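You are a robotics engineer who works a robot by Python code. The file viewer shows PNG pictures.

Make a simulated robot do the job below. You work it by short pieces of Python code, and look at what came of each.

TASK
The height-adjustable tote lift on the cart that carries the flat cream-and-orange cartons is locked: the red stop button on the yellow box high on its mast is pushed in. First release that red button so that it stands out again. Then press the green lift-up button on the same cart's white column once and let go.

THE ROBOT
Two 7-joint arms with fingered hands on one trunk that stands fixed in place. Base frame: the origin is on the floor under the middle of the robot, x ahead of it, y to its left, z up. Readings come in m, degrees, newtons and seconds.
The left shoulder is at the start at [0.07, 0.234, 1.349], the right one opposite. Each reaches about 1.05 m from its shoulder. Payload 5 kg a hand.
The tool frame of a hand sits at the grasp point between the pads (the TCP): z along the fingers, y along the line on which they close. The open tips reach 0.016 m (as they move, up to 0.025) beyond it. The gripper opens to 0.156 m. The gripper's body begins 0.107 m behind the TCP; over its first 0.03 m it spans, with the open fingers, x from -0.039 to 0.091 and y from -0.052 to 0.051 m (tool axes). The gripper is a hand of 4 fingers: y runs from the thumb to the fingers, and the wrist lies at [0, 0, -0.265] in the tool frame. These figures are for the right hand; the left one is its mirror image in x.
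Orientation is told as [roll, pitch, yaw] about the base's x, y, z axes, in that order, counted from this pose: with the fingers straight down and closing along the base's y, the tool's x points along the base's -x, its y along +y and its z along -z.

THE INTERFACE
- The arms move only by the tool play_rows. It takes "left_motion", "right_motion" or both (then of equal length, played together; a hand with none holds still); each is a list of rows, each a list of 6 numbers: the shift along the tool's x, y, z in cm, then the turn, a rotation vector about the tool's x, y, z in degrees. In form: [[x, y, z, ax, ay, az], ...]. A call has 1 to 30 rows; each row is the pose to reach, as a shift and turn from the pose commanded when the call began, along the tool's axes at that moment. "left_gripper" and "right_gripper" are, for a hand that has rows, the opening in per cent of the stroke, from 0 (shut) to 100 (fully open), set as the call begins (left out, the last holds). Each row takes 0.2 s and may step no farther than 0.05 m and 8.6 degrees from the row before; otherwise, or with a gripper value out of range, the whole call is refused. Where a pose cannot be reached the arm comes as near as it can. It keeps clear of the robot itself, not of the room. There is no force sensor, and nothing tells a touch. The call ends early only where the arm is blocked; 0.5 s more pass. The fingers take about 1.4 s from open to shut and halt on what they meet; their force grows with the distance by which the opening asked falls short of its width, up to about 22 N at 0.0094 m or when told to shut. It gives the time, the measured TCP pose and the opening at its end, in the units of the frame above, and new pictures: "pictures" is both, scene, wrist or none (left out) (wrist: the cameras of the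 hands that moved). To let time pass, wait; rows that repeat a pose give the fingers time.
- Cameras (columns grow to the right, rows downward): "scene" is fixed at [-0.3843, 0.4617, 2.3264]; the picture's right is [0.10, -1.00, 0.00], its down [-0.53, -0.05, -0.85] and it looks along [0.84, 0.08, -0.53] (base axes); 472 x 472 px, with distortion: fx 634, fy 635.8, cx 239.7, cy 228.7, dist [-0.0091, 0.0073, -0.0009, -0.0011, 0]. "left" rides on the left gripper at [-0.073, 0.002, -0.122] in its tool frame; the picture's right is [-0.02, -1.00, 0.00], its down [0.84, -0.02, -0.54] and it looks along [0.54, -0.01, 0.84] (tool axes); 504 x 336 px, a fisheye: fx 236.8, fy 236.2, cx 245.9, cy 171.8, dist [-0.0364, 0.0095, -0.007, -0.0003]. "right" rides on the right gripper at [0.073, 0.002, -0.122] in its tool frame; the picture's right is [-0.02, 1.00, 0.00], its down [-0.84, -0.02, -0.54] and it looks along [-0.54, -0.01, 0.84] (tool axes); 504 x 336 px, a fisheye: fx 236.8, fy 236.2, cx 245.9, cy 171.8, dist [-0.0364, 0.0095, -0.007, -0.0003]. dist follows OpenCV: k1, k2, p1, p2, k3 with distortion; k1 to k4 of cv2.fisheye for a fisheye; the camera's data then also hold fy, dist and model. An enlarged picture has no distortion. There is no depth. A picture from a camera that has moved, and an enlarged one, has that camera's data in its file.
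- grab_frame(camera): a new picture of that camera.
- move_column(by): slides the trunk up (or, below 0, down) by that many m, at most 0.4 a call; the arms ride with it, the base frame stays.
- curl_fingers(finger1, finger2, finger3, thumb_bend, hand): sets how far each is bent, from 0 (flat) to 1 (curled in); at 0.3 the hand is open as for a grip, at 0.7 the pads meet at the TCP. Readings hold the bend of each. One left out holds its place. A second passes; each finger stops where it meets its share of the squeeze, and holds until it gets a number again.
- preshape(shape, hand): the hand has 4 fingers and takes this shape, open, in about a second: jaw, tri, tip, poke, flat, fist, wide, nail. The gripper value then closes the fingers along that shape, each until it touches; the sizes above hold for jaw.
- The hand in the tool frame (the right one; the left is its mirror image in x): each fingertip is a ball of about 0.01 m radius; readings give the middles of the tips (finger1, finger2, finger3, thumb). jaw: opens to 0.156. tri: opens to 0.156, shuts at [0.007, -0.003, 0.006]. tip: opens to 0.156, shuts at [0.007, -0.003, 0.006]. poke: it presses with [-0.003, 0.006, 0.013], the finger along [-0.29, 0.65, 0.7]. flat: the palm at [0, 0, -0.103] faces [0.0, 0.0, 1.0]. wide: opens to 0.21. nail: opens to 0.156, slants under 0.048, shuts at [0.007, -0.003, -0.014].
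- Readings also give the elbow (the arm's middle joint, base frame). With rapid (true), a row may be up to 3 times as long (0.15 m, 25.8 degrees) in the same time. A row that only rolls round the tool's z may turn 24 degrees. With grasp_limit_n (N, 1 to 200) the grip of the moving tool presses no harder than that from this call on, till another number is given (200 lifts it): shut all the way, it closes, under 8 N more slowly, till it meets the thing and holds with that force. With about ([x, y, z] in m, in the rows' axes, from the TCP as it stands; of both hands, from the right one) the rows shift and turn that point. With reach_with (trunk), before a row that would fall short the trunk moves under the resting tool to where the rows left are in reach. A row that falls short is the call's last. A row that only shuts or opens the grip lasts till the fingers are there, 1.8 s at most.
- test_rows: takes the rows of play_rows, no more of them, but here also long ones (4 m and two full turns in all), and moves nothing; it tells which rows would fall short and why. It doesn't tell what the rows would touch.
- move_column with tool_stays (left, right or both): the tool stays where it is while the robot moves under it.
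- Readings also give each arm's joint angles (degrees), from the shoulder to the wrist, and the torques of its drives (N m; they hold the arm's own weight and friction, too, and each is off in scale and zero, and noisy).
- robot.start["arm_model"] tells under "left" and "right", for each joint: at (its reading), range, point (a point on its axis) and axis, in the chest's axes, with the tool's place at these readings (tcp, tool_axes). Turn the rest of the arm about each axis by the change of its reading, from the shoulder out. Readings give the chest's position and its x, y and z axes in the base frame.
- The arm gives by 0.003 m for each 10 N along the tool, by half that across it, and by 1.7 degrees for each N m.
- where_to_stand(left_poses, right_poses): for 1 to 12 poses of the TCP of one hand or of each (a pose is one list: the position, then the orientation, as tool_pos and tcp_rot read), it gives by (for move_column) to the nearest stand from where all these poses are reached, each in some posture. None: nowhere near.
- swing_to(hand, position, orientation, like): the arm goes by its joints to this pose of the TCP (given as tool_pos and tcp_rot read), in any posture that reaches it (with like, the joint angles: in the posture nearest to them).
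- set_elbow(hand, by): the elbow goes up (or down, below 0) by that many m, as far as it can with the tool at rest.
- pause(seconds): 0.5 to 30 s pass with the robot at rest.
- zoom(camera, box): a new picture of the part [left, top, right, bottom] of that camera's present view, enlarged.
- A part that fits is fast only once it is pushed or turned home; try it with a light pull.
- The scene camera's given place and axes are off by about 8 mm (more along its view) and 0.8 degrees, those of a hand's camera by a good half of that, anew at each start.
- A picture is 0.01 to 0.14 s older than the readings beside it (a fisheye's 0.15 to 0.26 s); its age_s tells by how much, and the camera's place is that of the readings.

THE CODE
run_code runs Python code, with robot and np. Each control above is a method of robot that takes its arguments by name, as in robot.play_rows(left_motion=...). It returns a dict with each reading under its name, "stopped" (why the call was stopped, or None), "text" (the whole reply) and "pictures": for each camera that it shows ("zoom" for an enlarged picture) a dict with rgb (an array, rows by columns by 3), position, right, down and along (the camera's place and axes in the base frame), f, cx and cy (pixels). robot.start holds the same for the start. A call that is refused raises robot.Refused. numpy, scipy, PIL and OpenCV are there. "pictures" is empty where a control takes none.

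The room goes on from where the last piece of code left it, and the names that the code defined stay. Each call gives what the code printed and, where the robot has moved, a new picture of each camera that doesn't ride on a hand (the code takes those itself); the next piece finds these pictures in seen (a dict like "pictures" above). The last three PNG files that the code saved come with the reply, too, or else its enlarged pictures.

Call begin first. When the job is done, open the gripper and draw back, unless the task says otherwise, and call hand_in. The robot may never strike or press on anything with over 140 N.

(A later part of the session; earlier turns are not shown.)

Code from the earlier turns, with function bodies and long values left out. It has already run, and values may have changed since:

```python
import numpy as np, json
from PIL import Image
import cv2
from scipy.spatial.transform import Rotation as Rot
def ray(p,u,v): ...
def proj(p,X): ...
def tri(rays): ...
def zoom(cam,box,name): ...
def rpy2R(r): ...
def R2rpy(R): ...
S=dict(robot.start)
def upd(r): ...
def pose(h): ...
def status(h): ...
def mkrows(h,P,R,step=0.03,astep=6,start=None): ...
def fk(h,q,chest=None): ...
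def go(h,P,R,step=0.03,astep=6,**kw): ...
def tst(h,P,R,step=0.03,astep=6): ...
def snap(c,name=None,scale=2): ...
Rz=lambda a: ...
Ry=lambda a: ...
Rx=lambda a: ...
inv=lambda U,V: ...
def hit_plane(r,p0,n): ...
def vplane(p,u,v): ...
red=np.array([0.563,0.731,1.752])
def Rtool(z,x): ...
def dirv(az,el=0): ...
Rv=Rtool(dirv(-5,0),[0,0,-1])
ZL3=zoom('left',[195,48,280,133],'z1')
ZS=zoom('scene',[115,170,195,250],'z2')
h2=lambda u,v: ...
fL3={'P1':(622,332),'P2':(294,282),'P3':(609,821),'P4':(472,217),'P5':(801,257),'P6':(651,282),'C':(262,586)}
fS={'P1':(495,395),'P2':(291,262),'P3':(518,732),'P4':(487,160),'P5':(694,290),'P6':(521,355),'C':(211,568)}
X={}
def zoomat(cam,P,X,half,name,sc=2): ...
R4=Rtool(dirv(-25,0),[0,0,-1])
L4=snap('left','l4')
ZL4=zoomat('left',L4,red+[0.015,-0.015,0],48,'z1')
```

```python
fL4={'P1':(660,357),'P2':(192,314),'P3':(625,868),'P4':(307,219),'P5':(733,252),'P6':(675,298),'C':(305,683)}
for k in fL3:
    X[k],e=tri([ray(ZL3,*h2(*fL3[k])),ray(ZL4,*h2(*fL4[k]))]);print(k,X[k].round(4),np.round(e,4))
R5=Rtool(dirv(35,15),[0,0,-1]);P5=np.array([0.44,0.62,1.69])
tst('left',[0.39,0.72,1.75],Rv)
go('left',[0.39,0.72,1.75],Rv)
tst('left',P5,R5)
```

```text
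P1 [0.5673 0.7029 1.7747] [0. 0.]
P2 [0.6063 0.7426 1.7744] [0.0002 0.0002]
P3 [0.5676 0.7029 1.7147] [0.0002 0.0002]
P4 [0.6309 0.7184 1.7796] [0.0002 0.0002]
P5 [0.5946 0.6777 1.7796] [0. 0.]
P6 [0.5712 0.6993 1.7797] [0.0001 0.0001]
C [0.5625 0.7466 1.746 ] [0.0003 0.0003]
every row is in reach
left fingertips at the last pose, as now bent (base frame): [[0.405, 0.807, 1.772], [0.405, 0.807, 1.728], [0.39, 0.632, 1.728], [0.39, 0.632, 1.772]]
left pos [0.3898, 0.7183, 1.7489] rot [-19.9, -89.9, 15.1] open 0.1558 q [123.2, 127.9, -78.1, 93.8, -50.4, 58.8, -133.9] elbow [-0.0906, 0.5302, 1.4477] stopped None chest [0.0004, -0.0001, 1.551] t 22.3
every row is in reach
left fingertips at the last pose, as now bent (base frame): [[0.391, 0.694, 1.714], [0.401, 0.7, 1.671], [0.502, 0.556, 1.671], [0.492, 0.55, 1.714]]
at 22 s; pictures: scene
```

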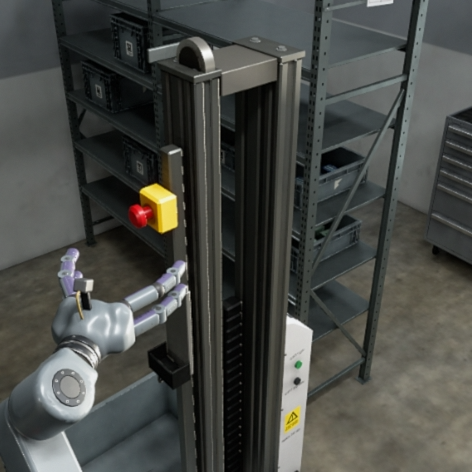

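```python
go('left',P5,R5)
L5=snap('left','l5');ZL5=zoomat('left',L5,[0.582,0.727,1.745],42,'z1')
print(S['left_fingertips'])
```

```text
left pos [0.4452, 0.622, 1.6903] rot [179.2, -75.1, -144.2] open 0.1558 q [128.5, 140.5, -87.4, 141.3, -149.0, 40.2, -46.0] elbow [-0.128, 0.484, 1.394] stopped None chest [0.0003, -0.0008, 1.5497] t 25.2
[[-0.022, 0.0886, 0.0065], [0.0223, 0.0875, 0.0055], [0.0226, -0.0875, 0.0059], [-0.0219, -0.0893, 0.0063]]
at 25 s; pictures: scene, l5.png, z1.png
```

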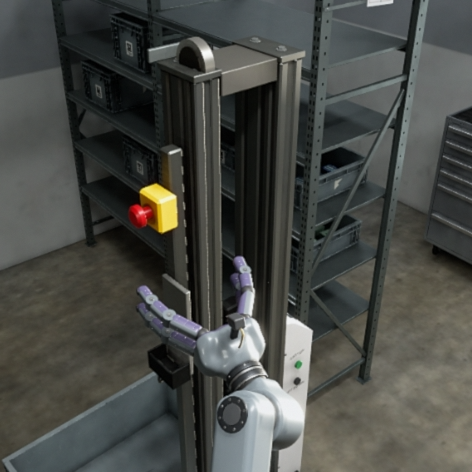

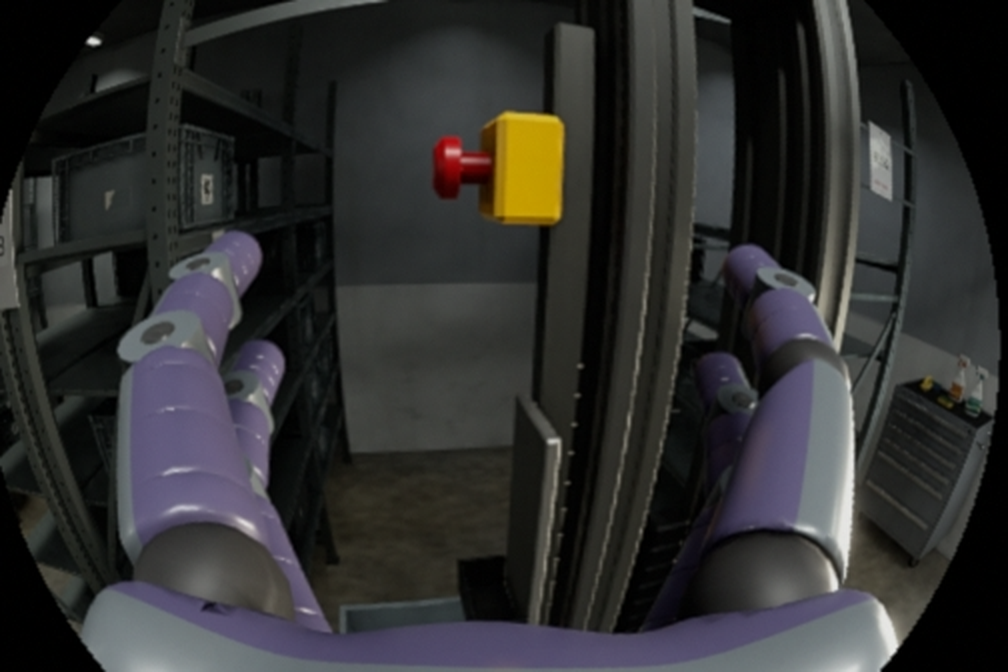

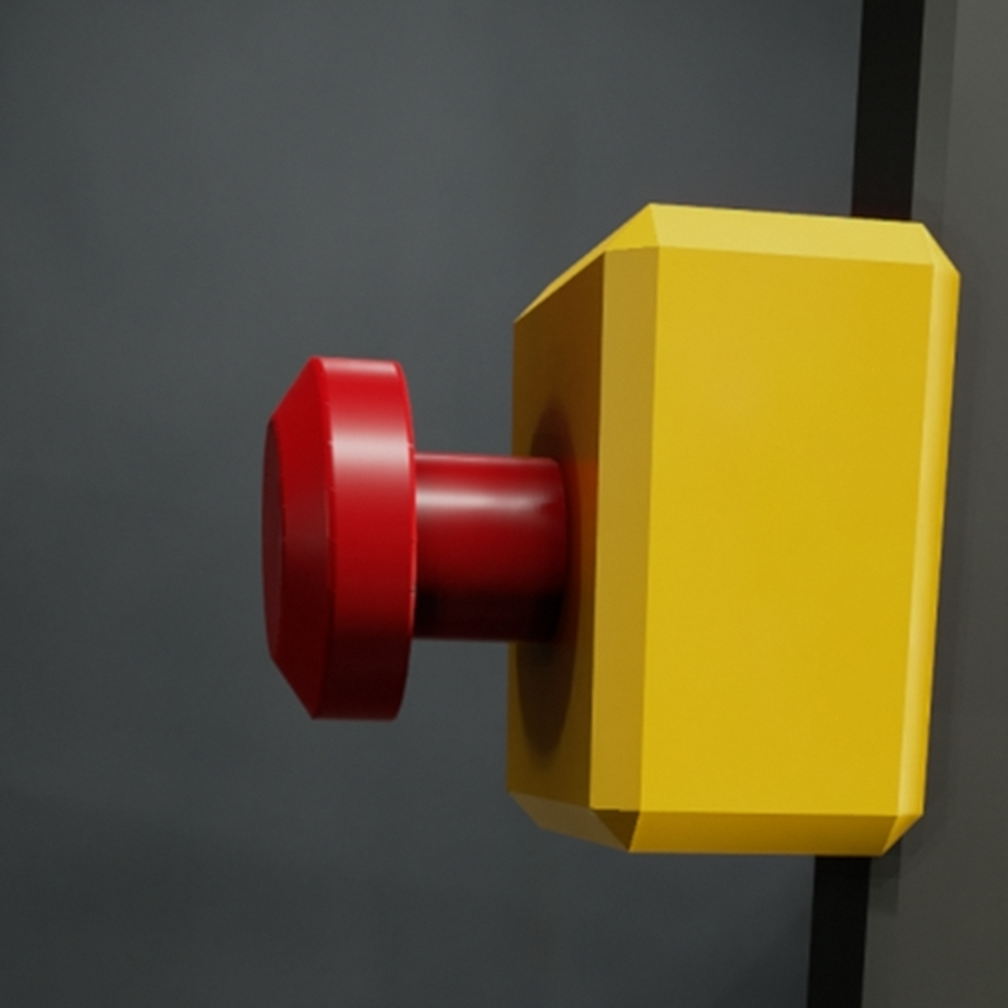

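```python
fL5={'P1':(604,251),'P2':(515,322),'P3':(590,808),'P5':(922,223),'P6':(652,204),'C':(274,540)}
for k in fL5:
    X[k],e=tri([ray(ZL3,*h2(*fL3[k])),ray(ZL4,*h2(*fL4[k])),ray(ZL5,*h2(*fL5[k]))]);print(k,X[k].round(4),np.round(e,4))
go('left',[0.40,0.74,1.75],Rtool(dirv(-10,0),[0,0,-1]))
r=upd(robot.preshape(shape='tip',hand='left'));print(r['text'])
snap('left','l1')
r=upd(robot.play_rows(left_motion=[[0]*6]*3,left_gripper=42));print(S['left_opening'],S['left_fingertips'],S['left_bend'])
_=snap('left','l2')
```

```text
P1 [0.5651 0.7037 1.7753] [0.0006 0.0005 0.0005]
P2 [0.6027 0.7431 1.7753] [0.0009 0.0006 0.0007]
P3 [0.5646 0.7039 1.7164] [0.0008 0.0009 0.0008]
P5 [0.5917 0.6788 1.7802] [0.0007 0.0006 0.0004]
P6 [0.5689 0.7001 1.7802] [0.0006 0.0005 0.0004]
C [0.5597 0.7472 1.7469] [0.0008 0.0006 0.0004]
left pos [0.3974, 0.7404, 1.7505] rot [-137.7, -89.7, 127.3] open 0.1558 q [123.3, 122.5, -79.3, 84.4, -45.0, 64.5, -140.1] elbow [-0.0671, 0.5493, 1.4631] stopped None chest [0.0005, -0.0009, 1.5463] t 27.6
clock: 28.5
left_tool_pos: [0.3967, 0.7397, 1.7492]
left_tcp_rot: [-133.8, -89.8, 123.7]
left_opening: 0.1558
left_shape: tip
left_bend: [0.3, 0.3, 0.3, 0.3]
left_fingertips: [[-0.022, 0.0886, 0.0065], [0.0223, 0.0875, 0.0055], [0.0226, -0.0875, 0.0059], [-0.0219, -0.0893, 0.0063]]
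left_joint angles: [123.3, 122.6, -79.4, 84.6, -45.1, 64.3, -140.0]
left_joint torques: [-0.71, -10.18, 10.7, 4.78, 1.11, -1.46, 0.16]
left_elbow: [-0.0687, 0.5487, 1.463]
right_tool_pos: [0.4484, -0.1995, 1.7008]
right_tcp_rot: [-0.1, -40.0, 65.2]
right_opening: 0.1559
right_shape: jaw
right_bend: [0.3, 0.3, 0.3, 0.3]
right_fingertips: [[0.0228, 0.0871, 0.0061], [-0.0223, 0.0869, 0.007], [-0.0221, -0.0871, 0.0062], [0.022, -0.087, 0.006]]
right_joint angles: [5.8, 108.0, 31.3, 108.0, -36.4, 83.0, 59.0]
right_joint torques: [13.03, 14.69, 10.8, -6.66, 1.74, -1.0, -0.01]
right_elbow: [0.0831, -0.5632, 1.6736]
trunk travel left (down, up): [-0.934, 0.006]
chest position: [0.0006, -0.0008, 1.5463]
chest axes: [[1.0, 0.0, 0.0], [0.0, 1.0, 0.0002], [0.0, -0.0002, 1.0]]
0.0655 [[-0.0227, 0.042, 0.0057], [0.0216, 0.0426, 0.0064], [0.0223, -0.0419, 0.0059], [-0.0222, -0.042, 0.0063]] [0.53, 0.53, 0.53, 0.53]
at 31 s; pictures: scene, l1.png, l2.png
```

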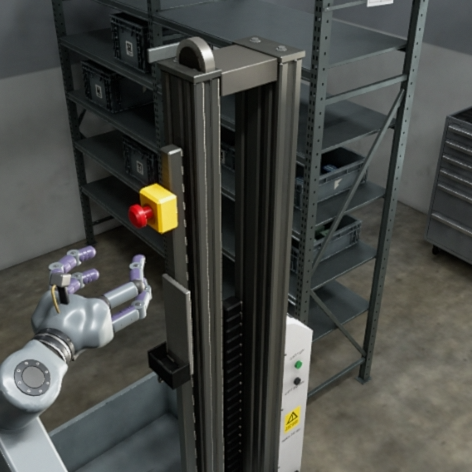

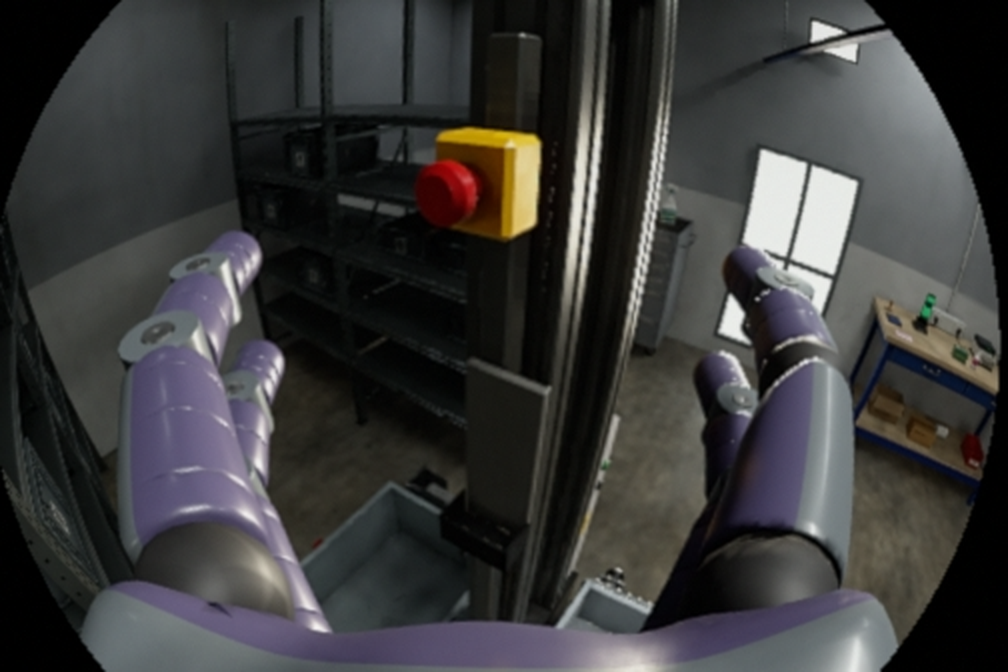

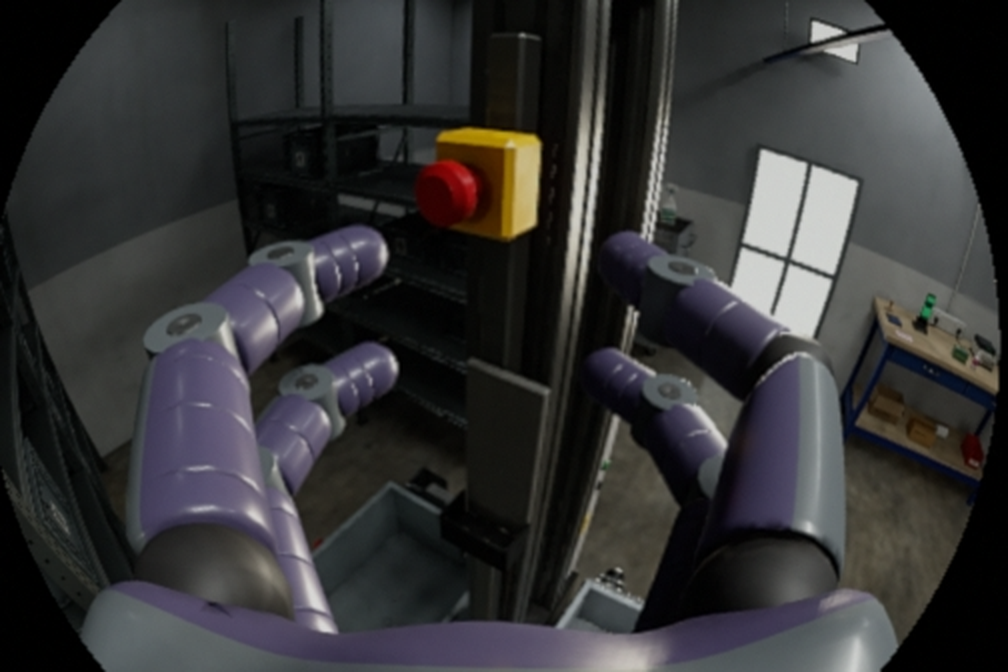

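```python
for g_ in [26,12,0]:
    r=upd(robot.play_rows(left_motion=[[0]*6]*3,left_gripper=g_));print(g_,S['left_opening'],S['left_fingertips'],S['left_bend'])
    if g_ in(26,0): Pk=snap('left','g%d'%g_)
Pk0=Pk
r=upd(robot.preshape(shape='jaw',hand='left'))
r=upd(robot.play_rows(left_motion=[[0]*6]*3,left_gripper=15));print(S['left_opening'],S['left_fingertips'],S['left_bend'])
Pk=snap('left','j15');tipsPk=np.array(S['left_fingertips']);posePk=pose('left')
p,R=pose('left')
for t in S['left_fingertips']: print(proj(Pk,p+R@np.array(t))*2+0.5)
```

```text
26 0.0399 [[-0.0223, 0.0301, 0.0058], [0.0222, 0.0306, 0.0067], [0.0217, -0.0294, 0.006], [-0.0216, -0.0297, 0.0056]] [0.6, 0.6, 0.6, 0.6]
12 0.0184 [[-0.0224, 0.0189, 0.0062], [0.0224, 0.0191, 0.0053], [0.0223, -0.0178, 0.0062], [-0.0218, -0.0189, 0.0061]] [0.65, 0.65, 0.66, 0.65]
0 0.0 [[-0.022, 0.0068, 0.0063], [0.0215, 0.0065, 0.0066], [0.0223, -0.0061, 0.0056], [-0.022, -0.0057, 0.0049]] [0.71, 0.71, 0.71, 0.7]
0.0238 [[-0.0223, 0.021, 0.006], [0.0222, 0.0205, 0.0066], [0.0222, -0.0212, 0.0065], [-0.0215, -0.0209, 0.0061]] [0.64, 0.64, 0.64, 0.63]
[421.11559306 251.07885513]
[429.39138995 373.84776503]
[552.81705349 376.53191293]
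[565.49669953 256.90728442]
at 40 s; pictures: scene, g26.png, g0.png, j15.png
```

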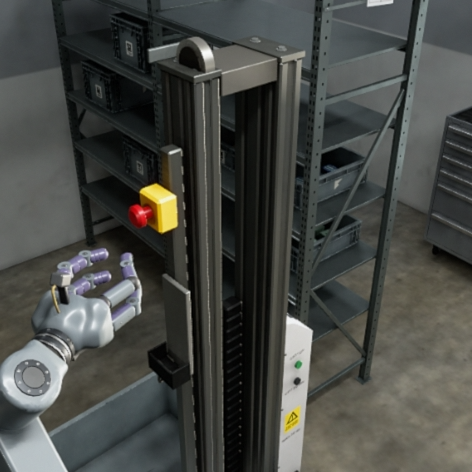

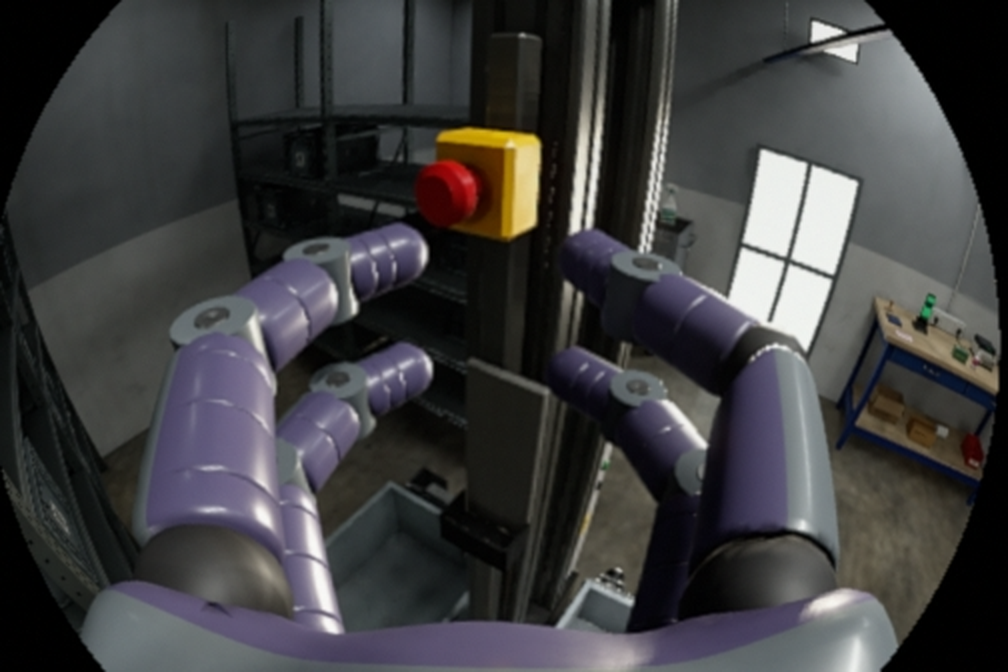

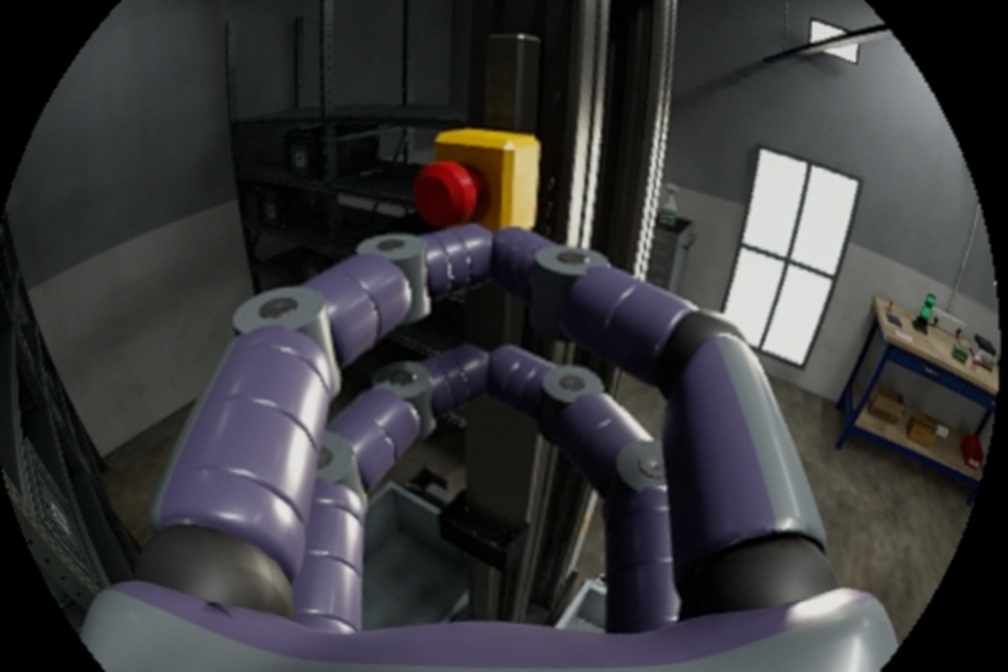

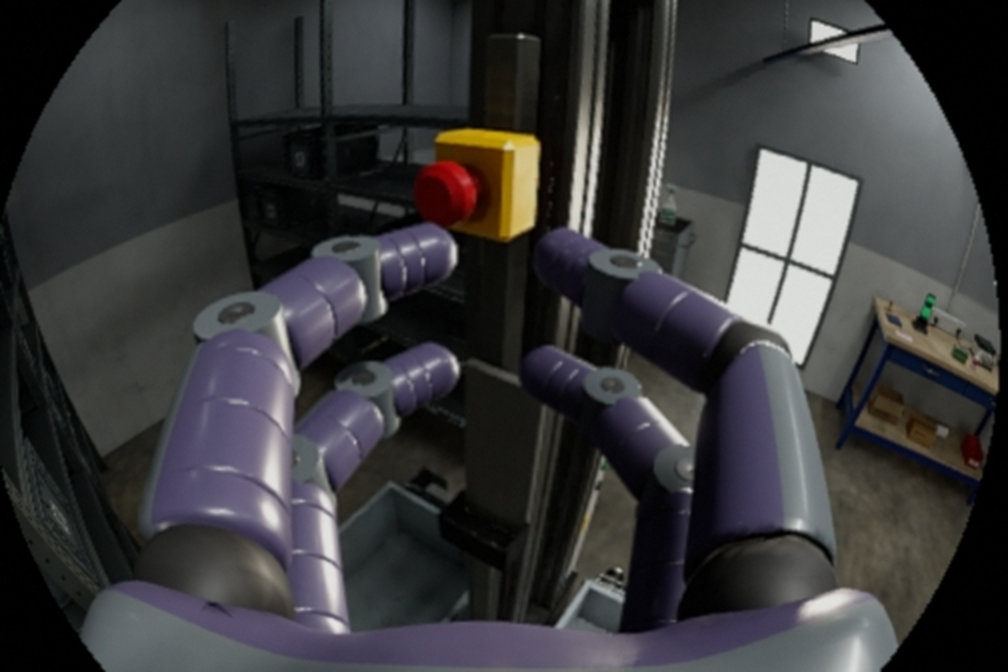

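```python
r=upd(robot.play_rows(left_motion=[[0,0,0,0,0,-15*i] for i in range(1,10)],left_gripper=36));status('left')
r=upd(robot.play_rows(left_motion=[[0,0,0,0,0,-15*i] for i in range(1,10)]));status('left')
print(pose('left')[1].round(3))
ax=dirv(135.8);Cf=np.array([0.5605,0.747,1.746])
def Rg(az,el=0):
    z=dirv(az,el);return Rtool(z,dirv(az+90))
for az,el in [(-36,2),(-38,2),(-40,2)]:
    G=Cf-0.0125*ax
    p0=pose('left')
    rows=mkrows('left',G-0.06*dirv(az,el),Rg(az,el))+mkrows('left',G,Rg(az,el))[-1:]+mkrows('left',G+0.03*ax,Rg(az,el))[-1:]
    print(az,robot.test_rows(left_motion=rows)['text'])
```

```text
left pos [0.3957, 0.7394, 1.7516] rot [-90.4, 45.3, 79.8] open 0.0562 q [94.2, 129.8, -72.6, 88.7, -18.4, 54.8, -19.4] elbow [-0.1322, 0.5235, 1.5404] stopped None chest [0.0008, -0.0006, 1.5478] t 42.4
left pos [0.3965, 0.7397, 1.7489] rot [90.2, -0.5, -100.2] open 0.0562 q [66.2, 140.4, -71.2, 95.0, 17.5, 52.4, 92.2] elbow [-0.1547, 0.4819, 1.6612] stopped None chest [-0.0004, 0.0002, 1.5485] t 44.7
[[ 0.177 -0.002  0.984]
 [ 0.984  0.009 -0.177]
 [-0.009  1.     0.003]]
-36 every row is in reach
left fingertips at the last pose, as now bent (base frame): [[0.54, 0.738, 1.786], [0.566, 0.774, 1.786], [0.567, 0.773, 1.71], [0.541, 0.738, 1.71]]
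-38 every row is in reach
left fingertips at the last pose, as now bent (base frame): [[0.539, 0.739, 1.786], [0.566, 0.773, 1.786], [0.567, 0.773, 1.71], [0.54, 0.738, 1.71]]
-40 every row is in reach
left fingertips at the last pose, as now bent (base frame): [[0.538, 0.739, 1.786], [0.567, 0.773, 1.786], [0.568, 0.772, 1.71], [0.54, 0.738, 1.71]]
at 45 s; pictures: scene
```

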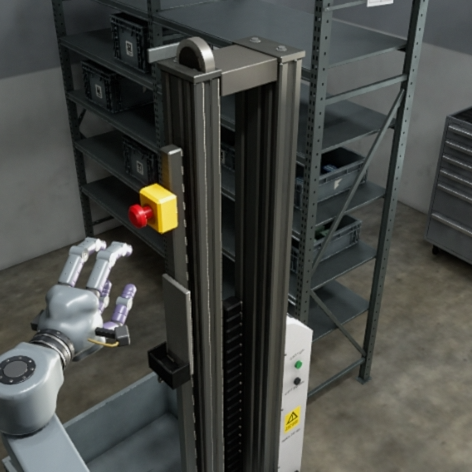

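```python
RG=Rg(-39,1.5);G=Cf-0.0125*ax
go('left',G-0.06*RG[:,2],RG,step=0.02,astep=4)
upd(robot.pause(seconds=0.6));status('left')
L6=snap('left','l6');ZL6=zoomat('left',L6,Cf-0.015*ax,55,'z1')
print('cap proj',proj(ZL6,Cf)*2+0.5,[ (k,(proj(ZL6,X[k])*2+0.5).round()) for k in ['P1','P2','P3','P6']])
print(S['left_joint torques'])
```

```text
left pos [0.5227, 0.7784, 1.7445] rot [91.2, -0.1, -128.9] open 0.0562 q [-16.7, 106.7, -5.7, 28.2, 29.3, 98.1, 93.9] elbow [0.1293, 0.5698, 1.6298] stopped None chest [-0.0004, 0.0009, 1.5451] t 48.4
left pos [0.5223, 0.7785, 1.745] rot [91.3, -0.1, -128.9] open 0.0562 q [-16.6, 106.7, -5.7, 28.3, 29.3, 98.1, 93.9] elbow [0.1293, 0.5698, 1.6298] stopped None chest [-0.0007, 0.001, 1.5451] t 49.0
cap proj [501.03137852 618.83314457] [('P1', array([219., 193.])), ('P2', array([250., 681.])), ('P3', array([818., 211.])), ('P6', array([177., 176.]))]
[7.66, 21.25, 6.67, -5.52, 1.28, -0.14, 0.15]
at 49 s; pictures: scene, l6.png, z1.png
```

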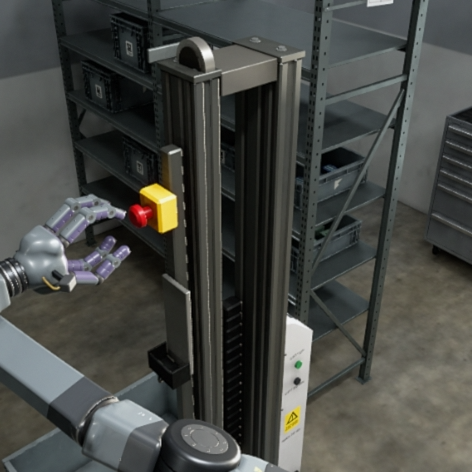

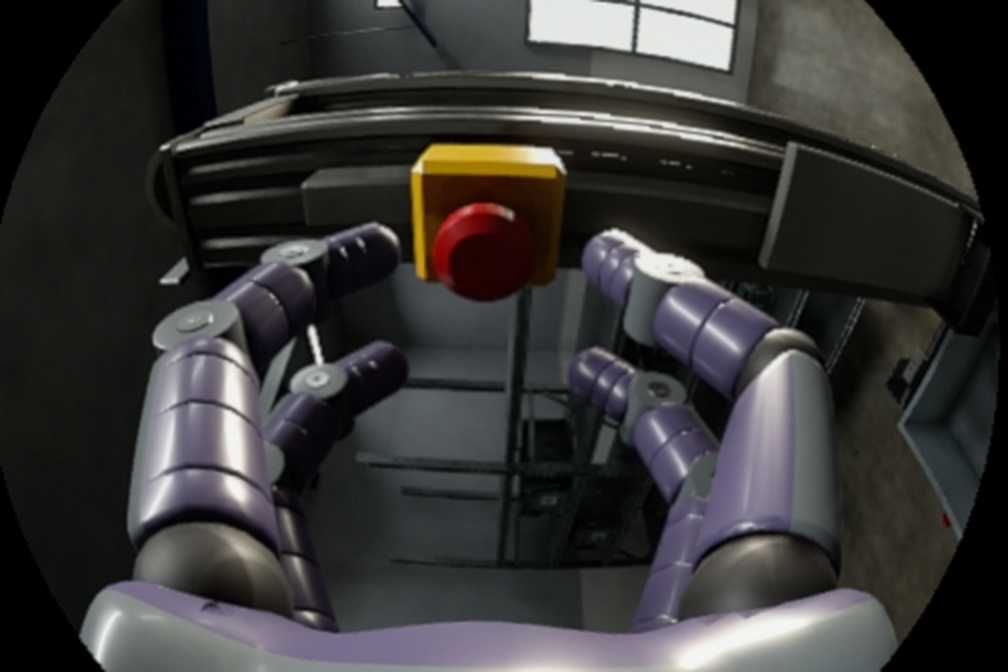

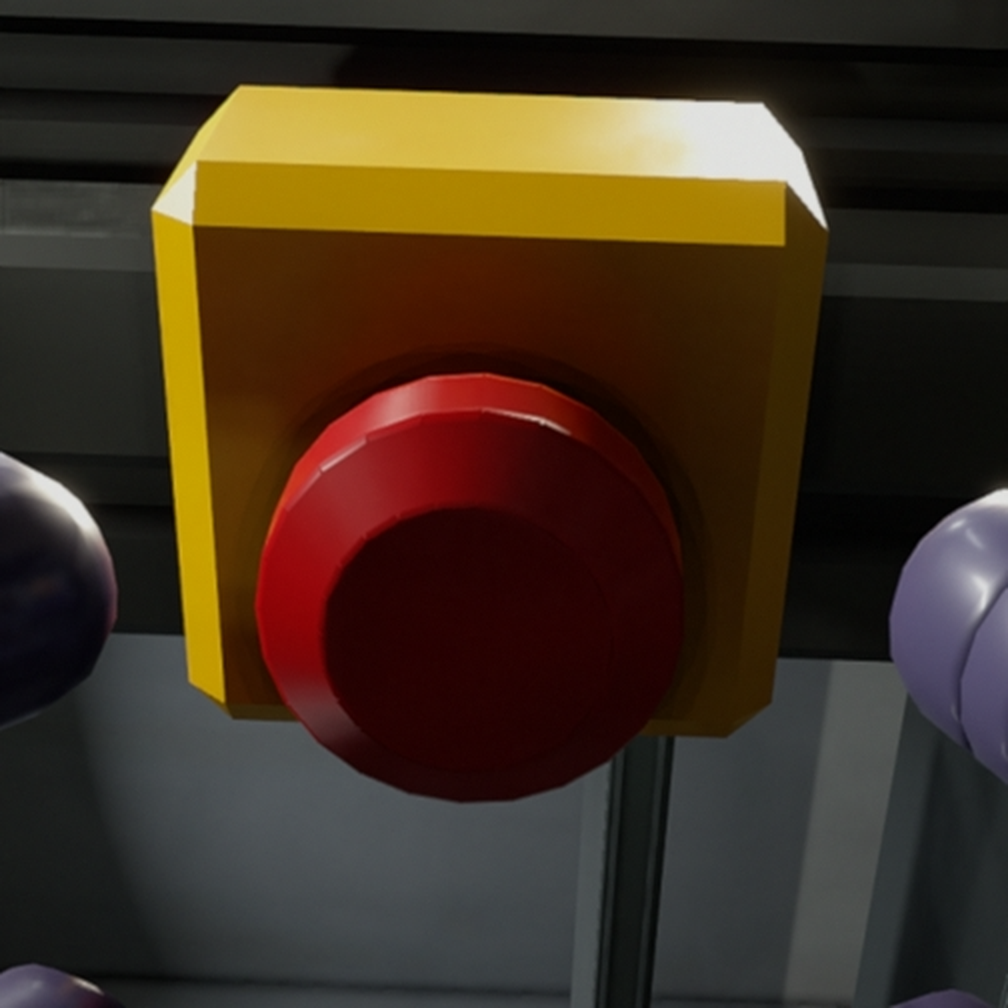

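```python
from scipy.optimize import least_squares
fL6={'P1':(194,224),'P2':(226,702),'P3':(784,246),'P6':(152,209),'P7':(726,738),'C':(468,639)}
views=[(ZL3,fL3),(ZL4,fL4),(ZL5,fL5),(ZL6,fL6)]
def camadj(P,d,e=None):
    Rc=np.c_[P['right'],P['down'],P['along']];Q=dict(P)
    R2=Rc@Rot.from_rotvec(d[3:]).as_matrix();pos=P['position']+Rc@d[:3]
    if e is not None:
        pos=pos+e[:3];R2=Rot.from_rotvec(e[3:]).as_matrix()@R2
    Q['position']=pos;Q['right'],Q['down'],Q['along']=R2.T;return Q
def boxpts(b,out=0):
    c=b[:3];a=dirv(b[3]);l=dirv(b[3]-90);u=np.array([0,0,1.]);w,h,ch,dep,cap=b[4:9]
    return {'P1':c-w*l+h*u,'P2':c+w*l+h*u,'P3':c-w*l-h*u,'P7':c+w*l-h*u,'P6':c-w*l+(h+ch)*u-ch*a,'P5':c-w*l+(h+ch)*u-dep*a,'P4':c+w*l+(h+ch)*u-dep*a,'C':c+(cap+out)*a}
tipobs=[(425,252),(432,370),(548,372),(566,258)]
def res(x):
    b=x[:9];d=x[9:15];r=[];B=boxpts(b)
    for i,(P,f) in enumerate(views):
        e=x[15+6*i:21+6*i];Q=camadj(P,d,e)
        for k,uv in f.items(): r+=list((proj(Q,B[k])-h2(*uv))/1.0)
        r+=list(e[:3]/0.001)+list(e[3:]/np.radians(0.2))
    r+=list(d[:3]/0.003)+list(d[3:]/np.radians(0.4))
    Q=camadj(Pk,d)
    for t,uv in zip(tipsPk,tipobs): r+=list((proj(Q,posePk[0]+posePk[1]@t)-h2(*uv))/2.5)
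    return np.array(r)
x0=np.r_[0.584,0.7235,1.746,135.8,0.0275,0.03,0.005,0.039,0.033,np.zeros(6+6*len(views))]
sol=least_squares(res,x0,x_scale=np.r_[[1e-3]*3,1,[1e-3]*(len(x0)-4)]);x=sol.x
print(x[:9].round(4),x[9:12].round(4),np.degrees(x[12:15]).round(2),sol.cost);print(x[15:].reshape(-1,6).round(4))
B=boxpts(x[:9]);print(B['C'])
e=x[33:39];p,R=pose('left');print('cap in tool frame',R.T@(B['C']-p-e[:3]))
```

```text
[5.847000e-01 7.248000e-01 1.748600e+00 1.368795e+02 2.780000e-02
 2.970000e-02 5.100000e-03 3.640000e-02 3.410000e-02] [ 0.0006  0.0016 -0.0033] [ 0.52 -0.09 -0.59] 47.40828594419569
[[-0.0005  0.0004 -0.0002  0.0001 -0.0024  0.0002]
 [ 0.0001 -0.0002  0.0002 -0.0005 -0.0026  0.0009]
 [ 0.0008 -0.0001  0.0005 -0.0024  0.0016 -0.001 ]
 [-0.0004 -0.0001 -0.0005 -0.002   0.0012 -0.0015]]
[0.559736   0.74817595 1.74857121]
cap in tool frame [0.00021811 0.00298286 0.0485113 ]
at 49 s; pictures: none, as the robot has not moved
```

```python
dL=x[9:15].copy();bx=x[:9].copy()
ax=dirv(bx[3]);Cf=B['C']-e[:3]
G=Cf-0.0185*ax-0.006*RG[:,2]
def fix(h,P,R,tol=0.0008,n=2):
    for i in range(n):
        p,Rc=pose(h)
        if np.linalg.norm(p-P)<tol:break
        go(h,P,R,step=0.01)
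go('left',G-0.03*RG[:,2],RG,step=0.01)
snap('left','l7')
go('left',G,RG,step=0.006)
print(G,S['left_joint torques'])
L8=snap('left','l8');ZL8=zoomat('left',L8,Cf-0.015*ax,80,'z1')
ZS8=zoom('scene',[100,160,200,260],'z2');Image.fromarray(ZS8['rgb']).resize((944,944),Image.LANCZOS).save('z2.png')
```

```text
left pos [0.5464, 0.7563, 1.7486] rot [91.3, -0.1, -128.9] open 0.0562 q [-6.6, 105.6, -7.1, 36.9, 21.7, 91.3, 94.3] elbow [0.1147, 0.572, 1.6303] stopped None chest [-0.0006, 0.0008, 1.5451] t 50.1
left pos [0.5681, 0.7409, 1.7477] rot [91.5, 0.5, -128.9] open 0.0562 q [-6.6, 105.9, -6.2, 40.6, 21.6, 87.7, 93.3] elbow [0.1111, 0.5727, 1.636] stopped None chest [-0.0004, 0.0008, 1.5451] t 51.5
[0.56897483 0.73939154 1.74892523] [8.35, 20.64, 8.81, -4.22, 1.24, -0.3, 0.21]
at 52 s; pictures: scene, l8.png, z1.png, z2.png
```

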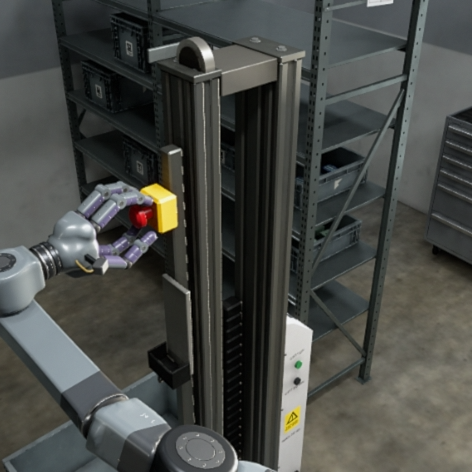

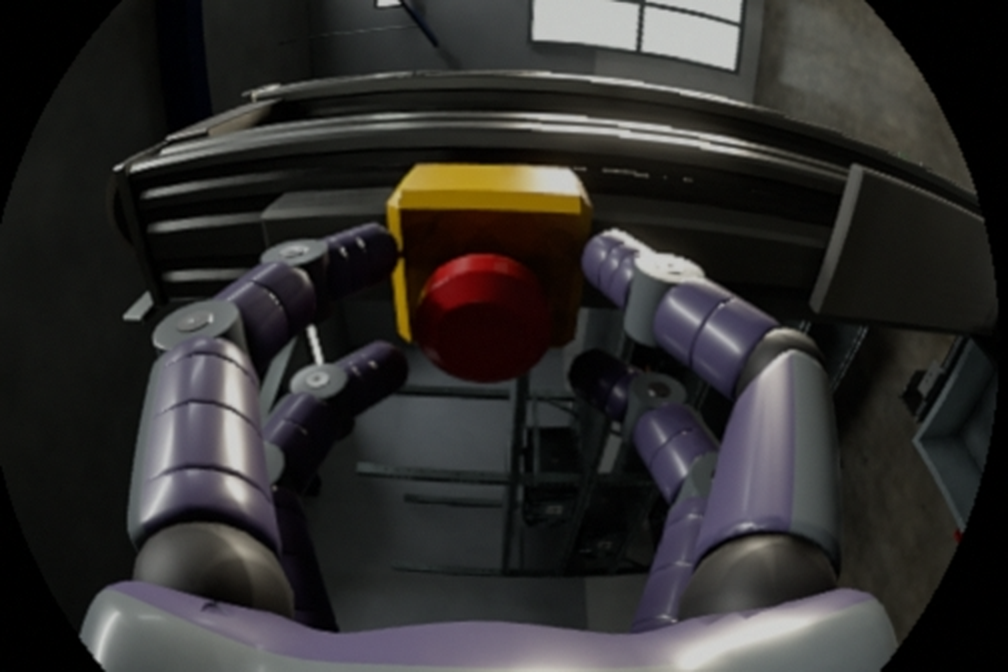

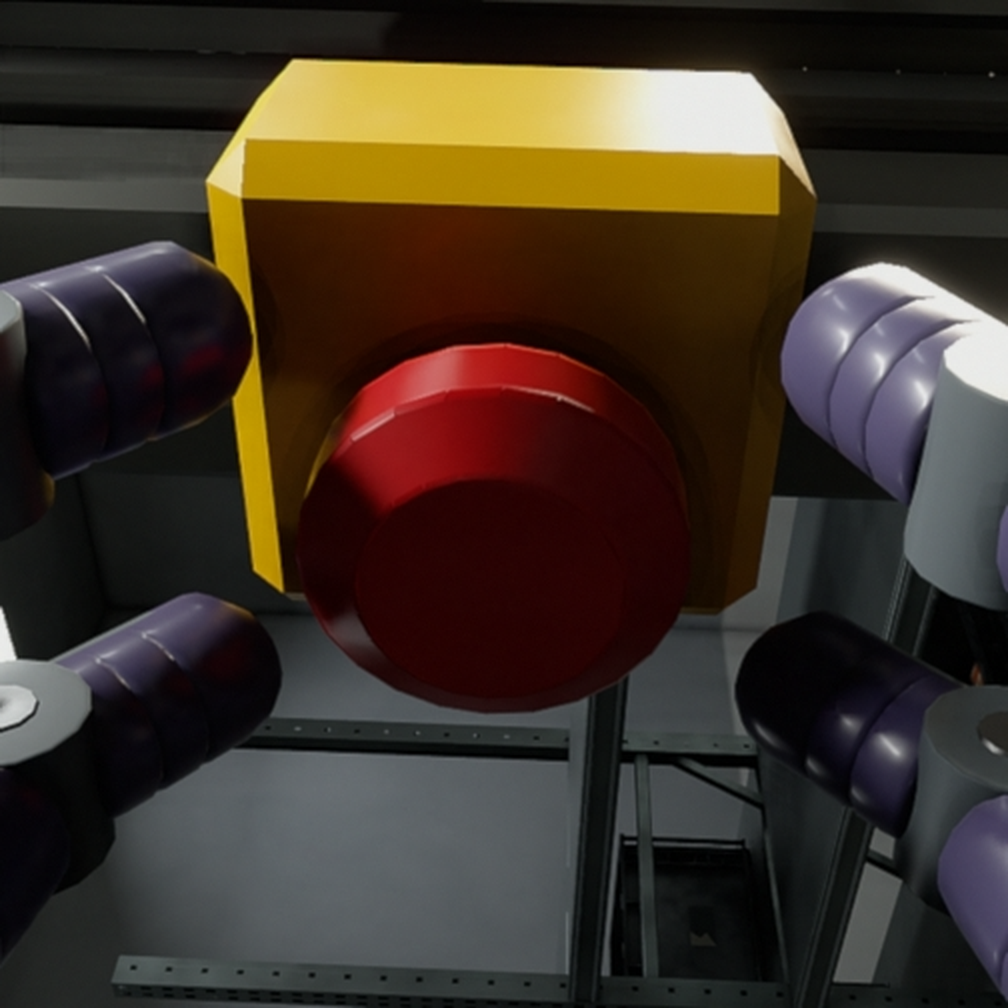

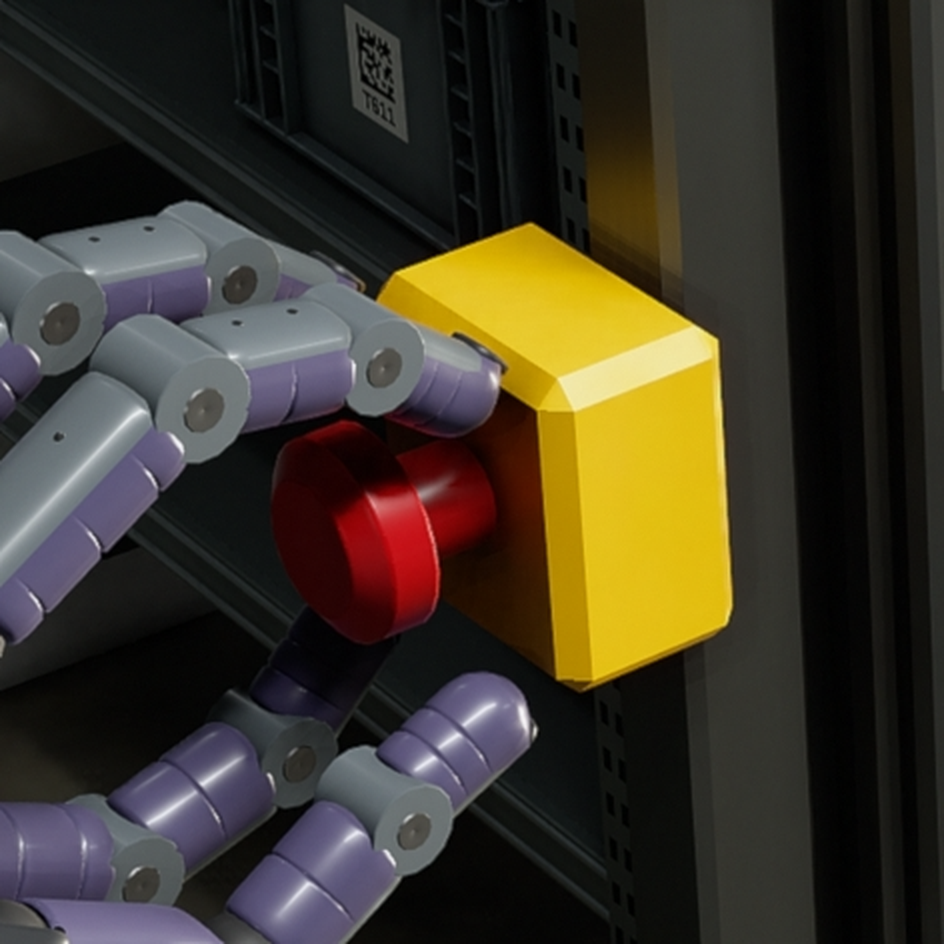

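```python
def pnp(Z,f,b0):
    Q=camadj(Z,dL)
    def rs(t):
        b=b0.copy();b[:3]+=t[:3];Bq=boxpts(b,t[3] if 'C' in f else 0);r=[]
        for k,uv in f.items(): r+=list(proj(Q,Bq[k])-h2(*uv))
        return np.r_[r,t[3]*1]
    s=least_squares(rs,np.zeros(4),x_scale=1e-3);return s.x,s.cost
t,c=pnp(ZL8,{'P1':(244,198),'P2':(284,592),'P3':(778,214),'P6':(207,181),'P7':(722,611),'C':(492,588)},bx);print(t,c)
p,R=pose('left');Cn=B['C']+t[:3];Gt=R.T@(Cn-0.0185*ax-p);print('grasp centre in tool',Gt)
dx=Gt-[0,0,0.006];print(dx)
assert np.linalg.norm(dx)<0.005
r=upd(robot.play_rows(left_motion=[[dx[0]*100,dx[1]*100,min(dx[2],0.001)*100,0,0,0]]*2));status('left')
r=upd(robot.play_rows(left_motion=[[0]*6]*6,left_gripper=0,grasp_limit_n=15));status('left');print(S['left_fingertips'],S['left_joint torques'])
L9=snap('left','l9');ZL9=zoomat('left',L9,Cf-0.015*ax,80,'z1')
ZS9=zoom('scene',[100,160,200,260],'z2');Image.fromarray(ZS9['rgb']).resize((944,944),Image.LANCZOS).save('z2.png')
```

```text
[ 0.00359396 -0.00183432  0.00152268  0.0002717 ] 5.140532090761889
grasp centre in tool [-0.00010112  0.00209771  0.01137924]
[-0.00010112  0.00209771  0.00537924]
Traceback (most recent call last):
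  File "code21", line 12, in <module>
    assert np.linalg.norm(dx)<0.005
           ^^^^^^^^^^^^^^^^^^^^^^^^
AssertionError
at 52 s; pictures: none, as the robot has not moved
```

```python
fS8={'P1':(539,409),'P3':(557,679),'P4':(532,223),'P5':(698,325),'P6':(560,377)}
off=np.mean([np.array(h2(*uv))-proj(ZS8,B[k]) for k,uv in fS8.items()],0);print(off,[ (np.array(h2(*uv))-proj(ZS8,B[k])-off).round(1) for k,uv in fS8.items()])
tips=np.array([p+R@np.array(t_) for t_ in S['left_fingertips']])
for t_ in tips: print((proj(ZS8,t_)+off)*2+0.5, 'behind face',(B['C']-t_)@ax)
print('per mm along -ax',(proj(ZS8,tips[0]-0.001*ax)-proj(ZS8,tips[0]))*2)
im=cv2.resize(ZS8['rgb'],(944,944),interpolation=cv2.INTER_CUBIC)
for t_ in tips:
    c=(proj(ZS8,t_)+off)*2+0.5;cv2.circle(im,tuple(int(v) for v in c),int(0.01*ZS8['f']*2/((t_-ZS8['position'])@ZS8['along'])),(0,255,0),1)
Image.fromarray(im).save('z2.png')
```

```text
[ 8.85115056 11.75881036] [array([-0.2, -0.6]), array([-2.2, -1.1]), array([1.9, 1.1]), array([0.6, 0.6]), array([-0.2, -0. ])]
[449.45069039 386.34153169] behind face 0.019376714005874988
[300.94710049 312.01522733] behind face 0.015096870212903525
[338.93760064 645.80522383] behind face 0.01648384017666474
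[478.12324032 730.88646643] behind face 0.01939793238601067
per mm along -ax [ 4.52385226 -1.74781169]
at 52 s; pictures: z2.png
```

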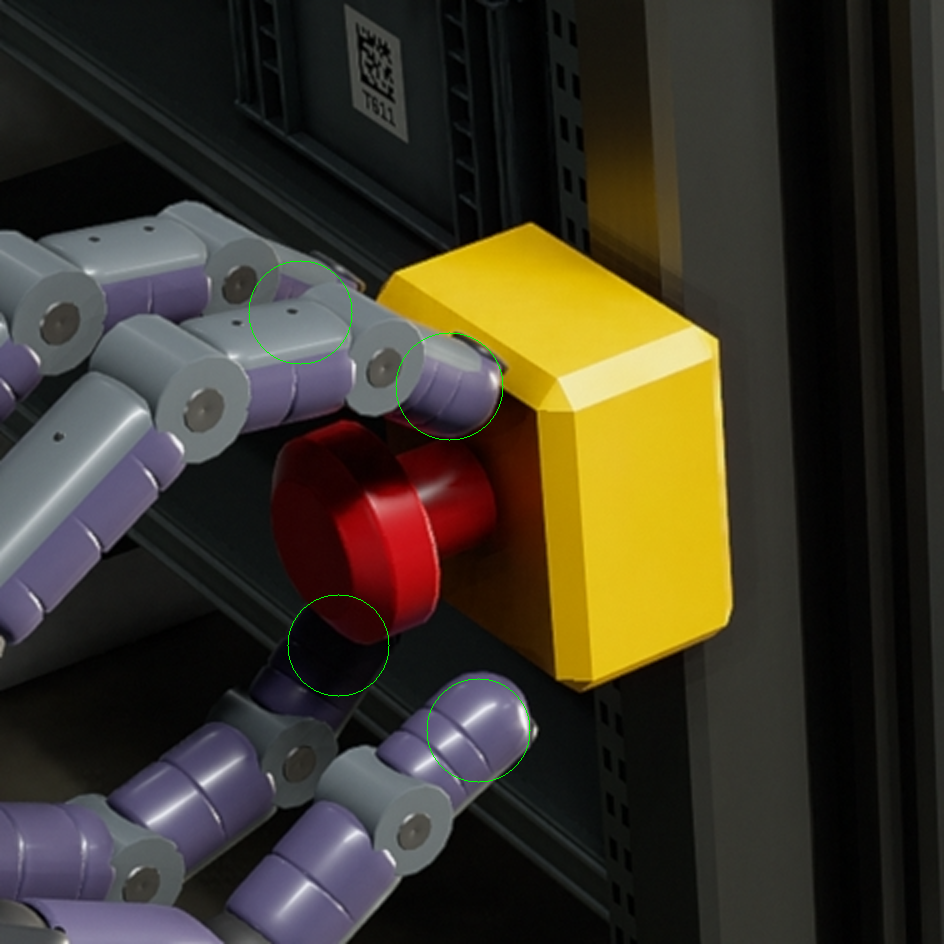

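```python
r=upd(robot.play_rows(left_motion=[[0,0.17,0.05,0,0,0]]*2));status('left');print(S['left_joint torques'])
r=upd(robot.play_rows(left_motion=[[0]*6]*6,left_gripper=0,grasp_limit_n=15));status('left');print(S['left_fingertips'],S['left_joint torques'])
def look():
    L=snap('left','l9');z=zoomat('left',L,Cf-0.015*ax,80,'z1')
    zs=zoom('scene',[100,160,200,260],'z2');Image.fromarray(zs['rgb']).resize((944,944),Image.LANCZOS).save('z2.png');return z,zs
ZL9,ZS9=look()
```

```text
left pos [0.5695, 0.7411, 1.7513] rot [91.5, 0.5, -128.9] open 0.0562 q [-7.3, 106.3, -6.0, 40.2, 22.1, 87.8, 93.4] elbow [0.1129, 0.5694, 1.6349] stopped None chest [-0.0006, 0.0008, 1.5451] t 52.2
[8.68, 20.69, 8.86, -4.35, 1.27, -0.22, 0.15]
left pos [0.5706, 0.7391, 1.7512] rot [91.4, 0.4, -129.0] open 0.0141 q [-7.2, 106.4, -6.0, 40.4, 21.9, 87.7, 93.4] elbow [0.1142, 0.5738, 1.636] stopped None chest [0.0016, -0.0013, 1.5457] t 55.0
[[-0.0229, 0.0117, 0.0044], [0.0218, 0.0059, 0.0048], [0.0224, -0.0078, 0.0043], [-0.0221, -0.018, 0.0045]] [9.04, 20.66, 8.54, -5.74, 1.52, -0.25, 0.21]
at 55 s; pictures: scene, l9.png, z1.png, z2.png
```

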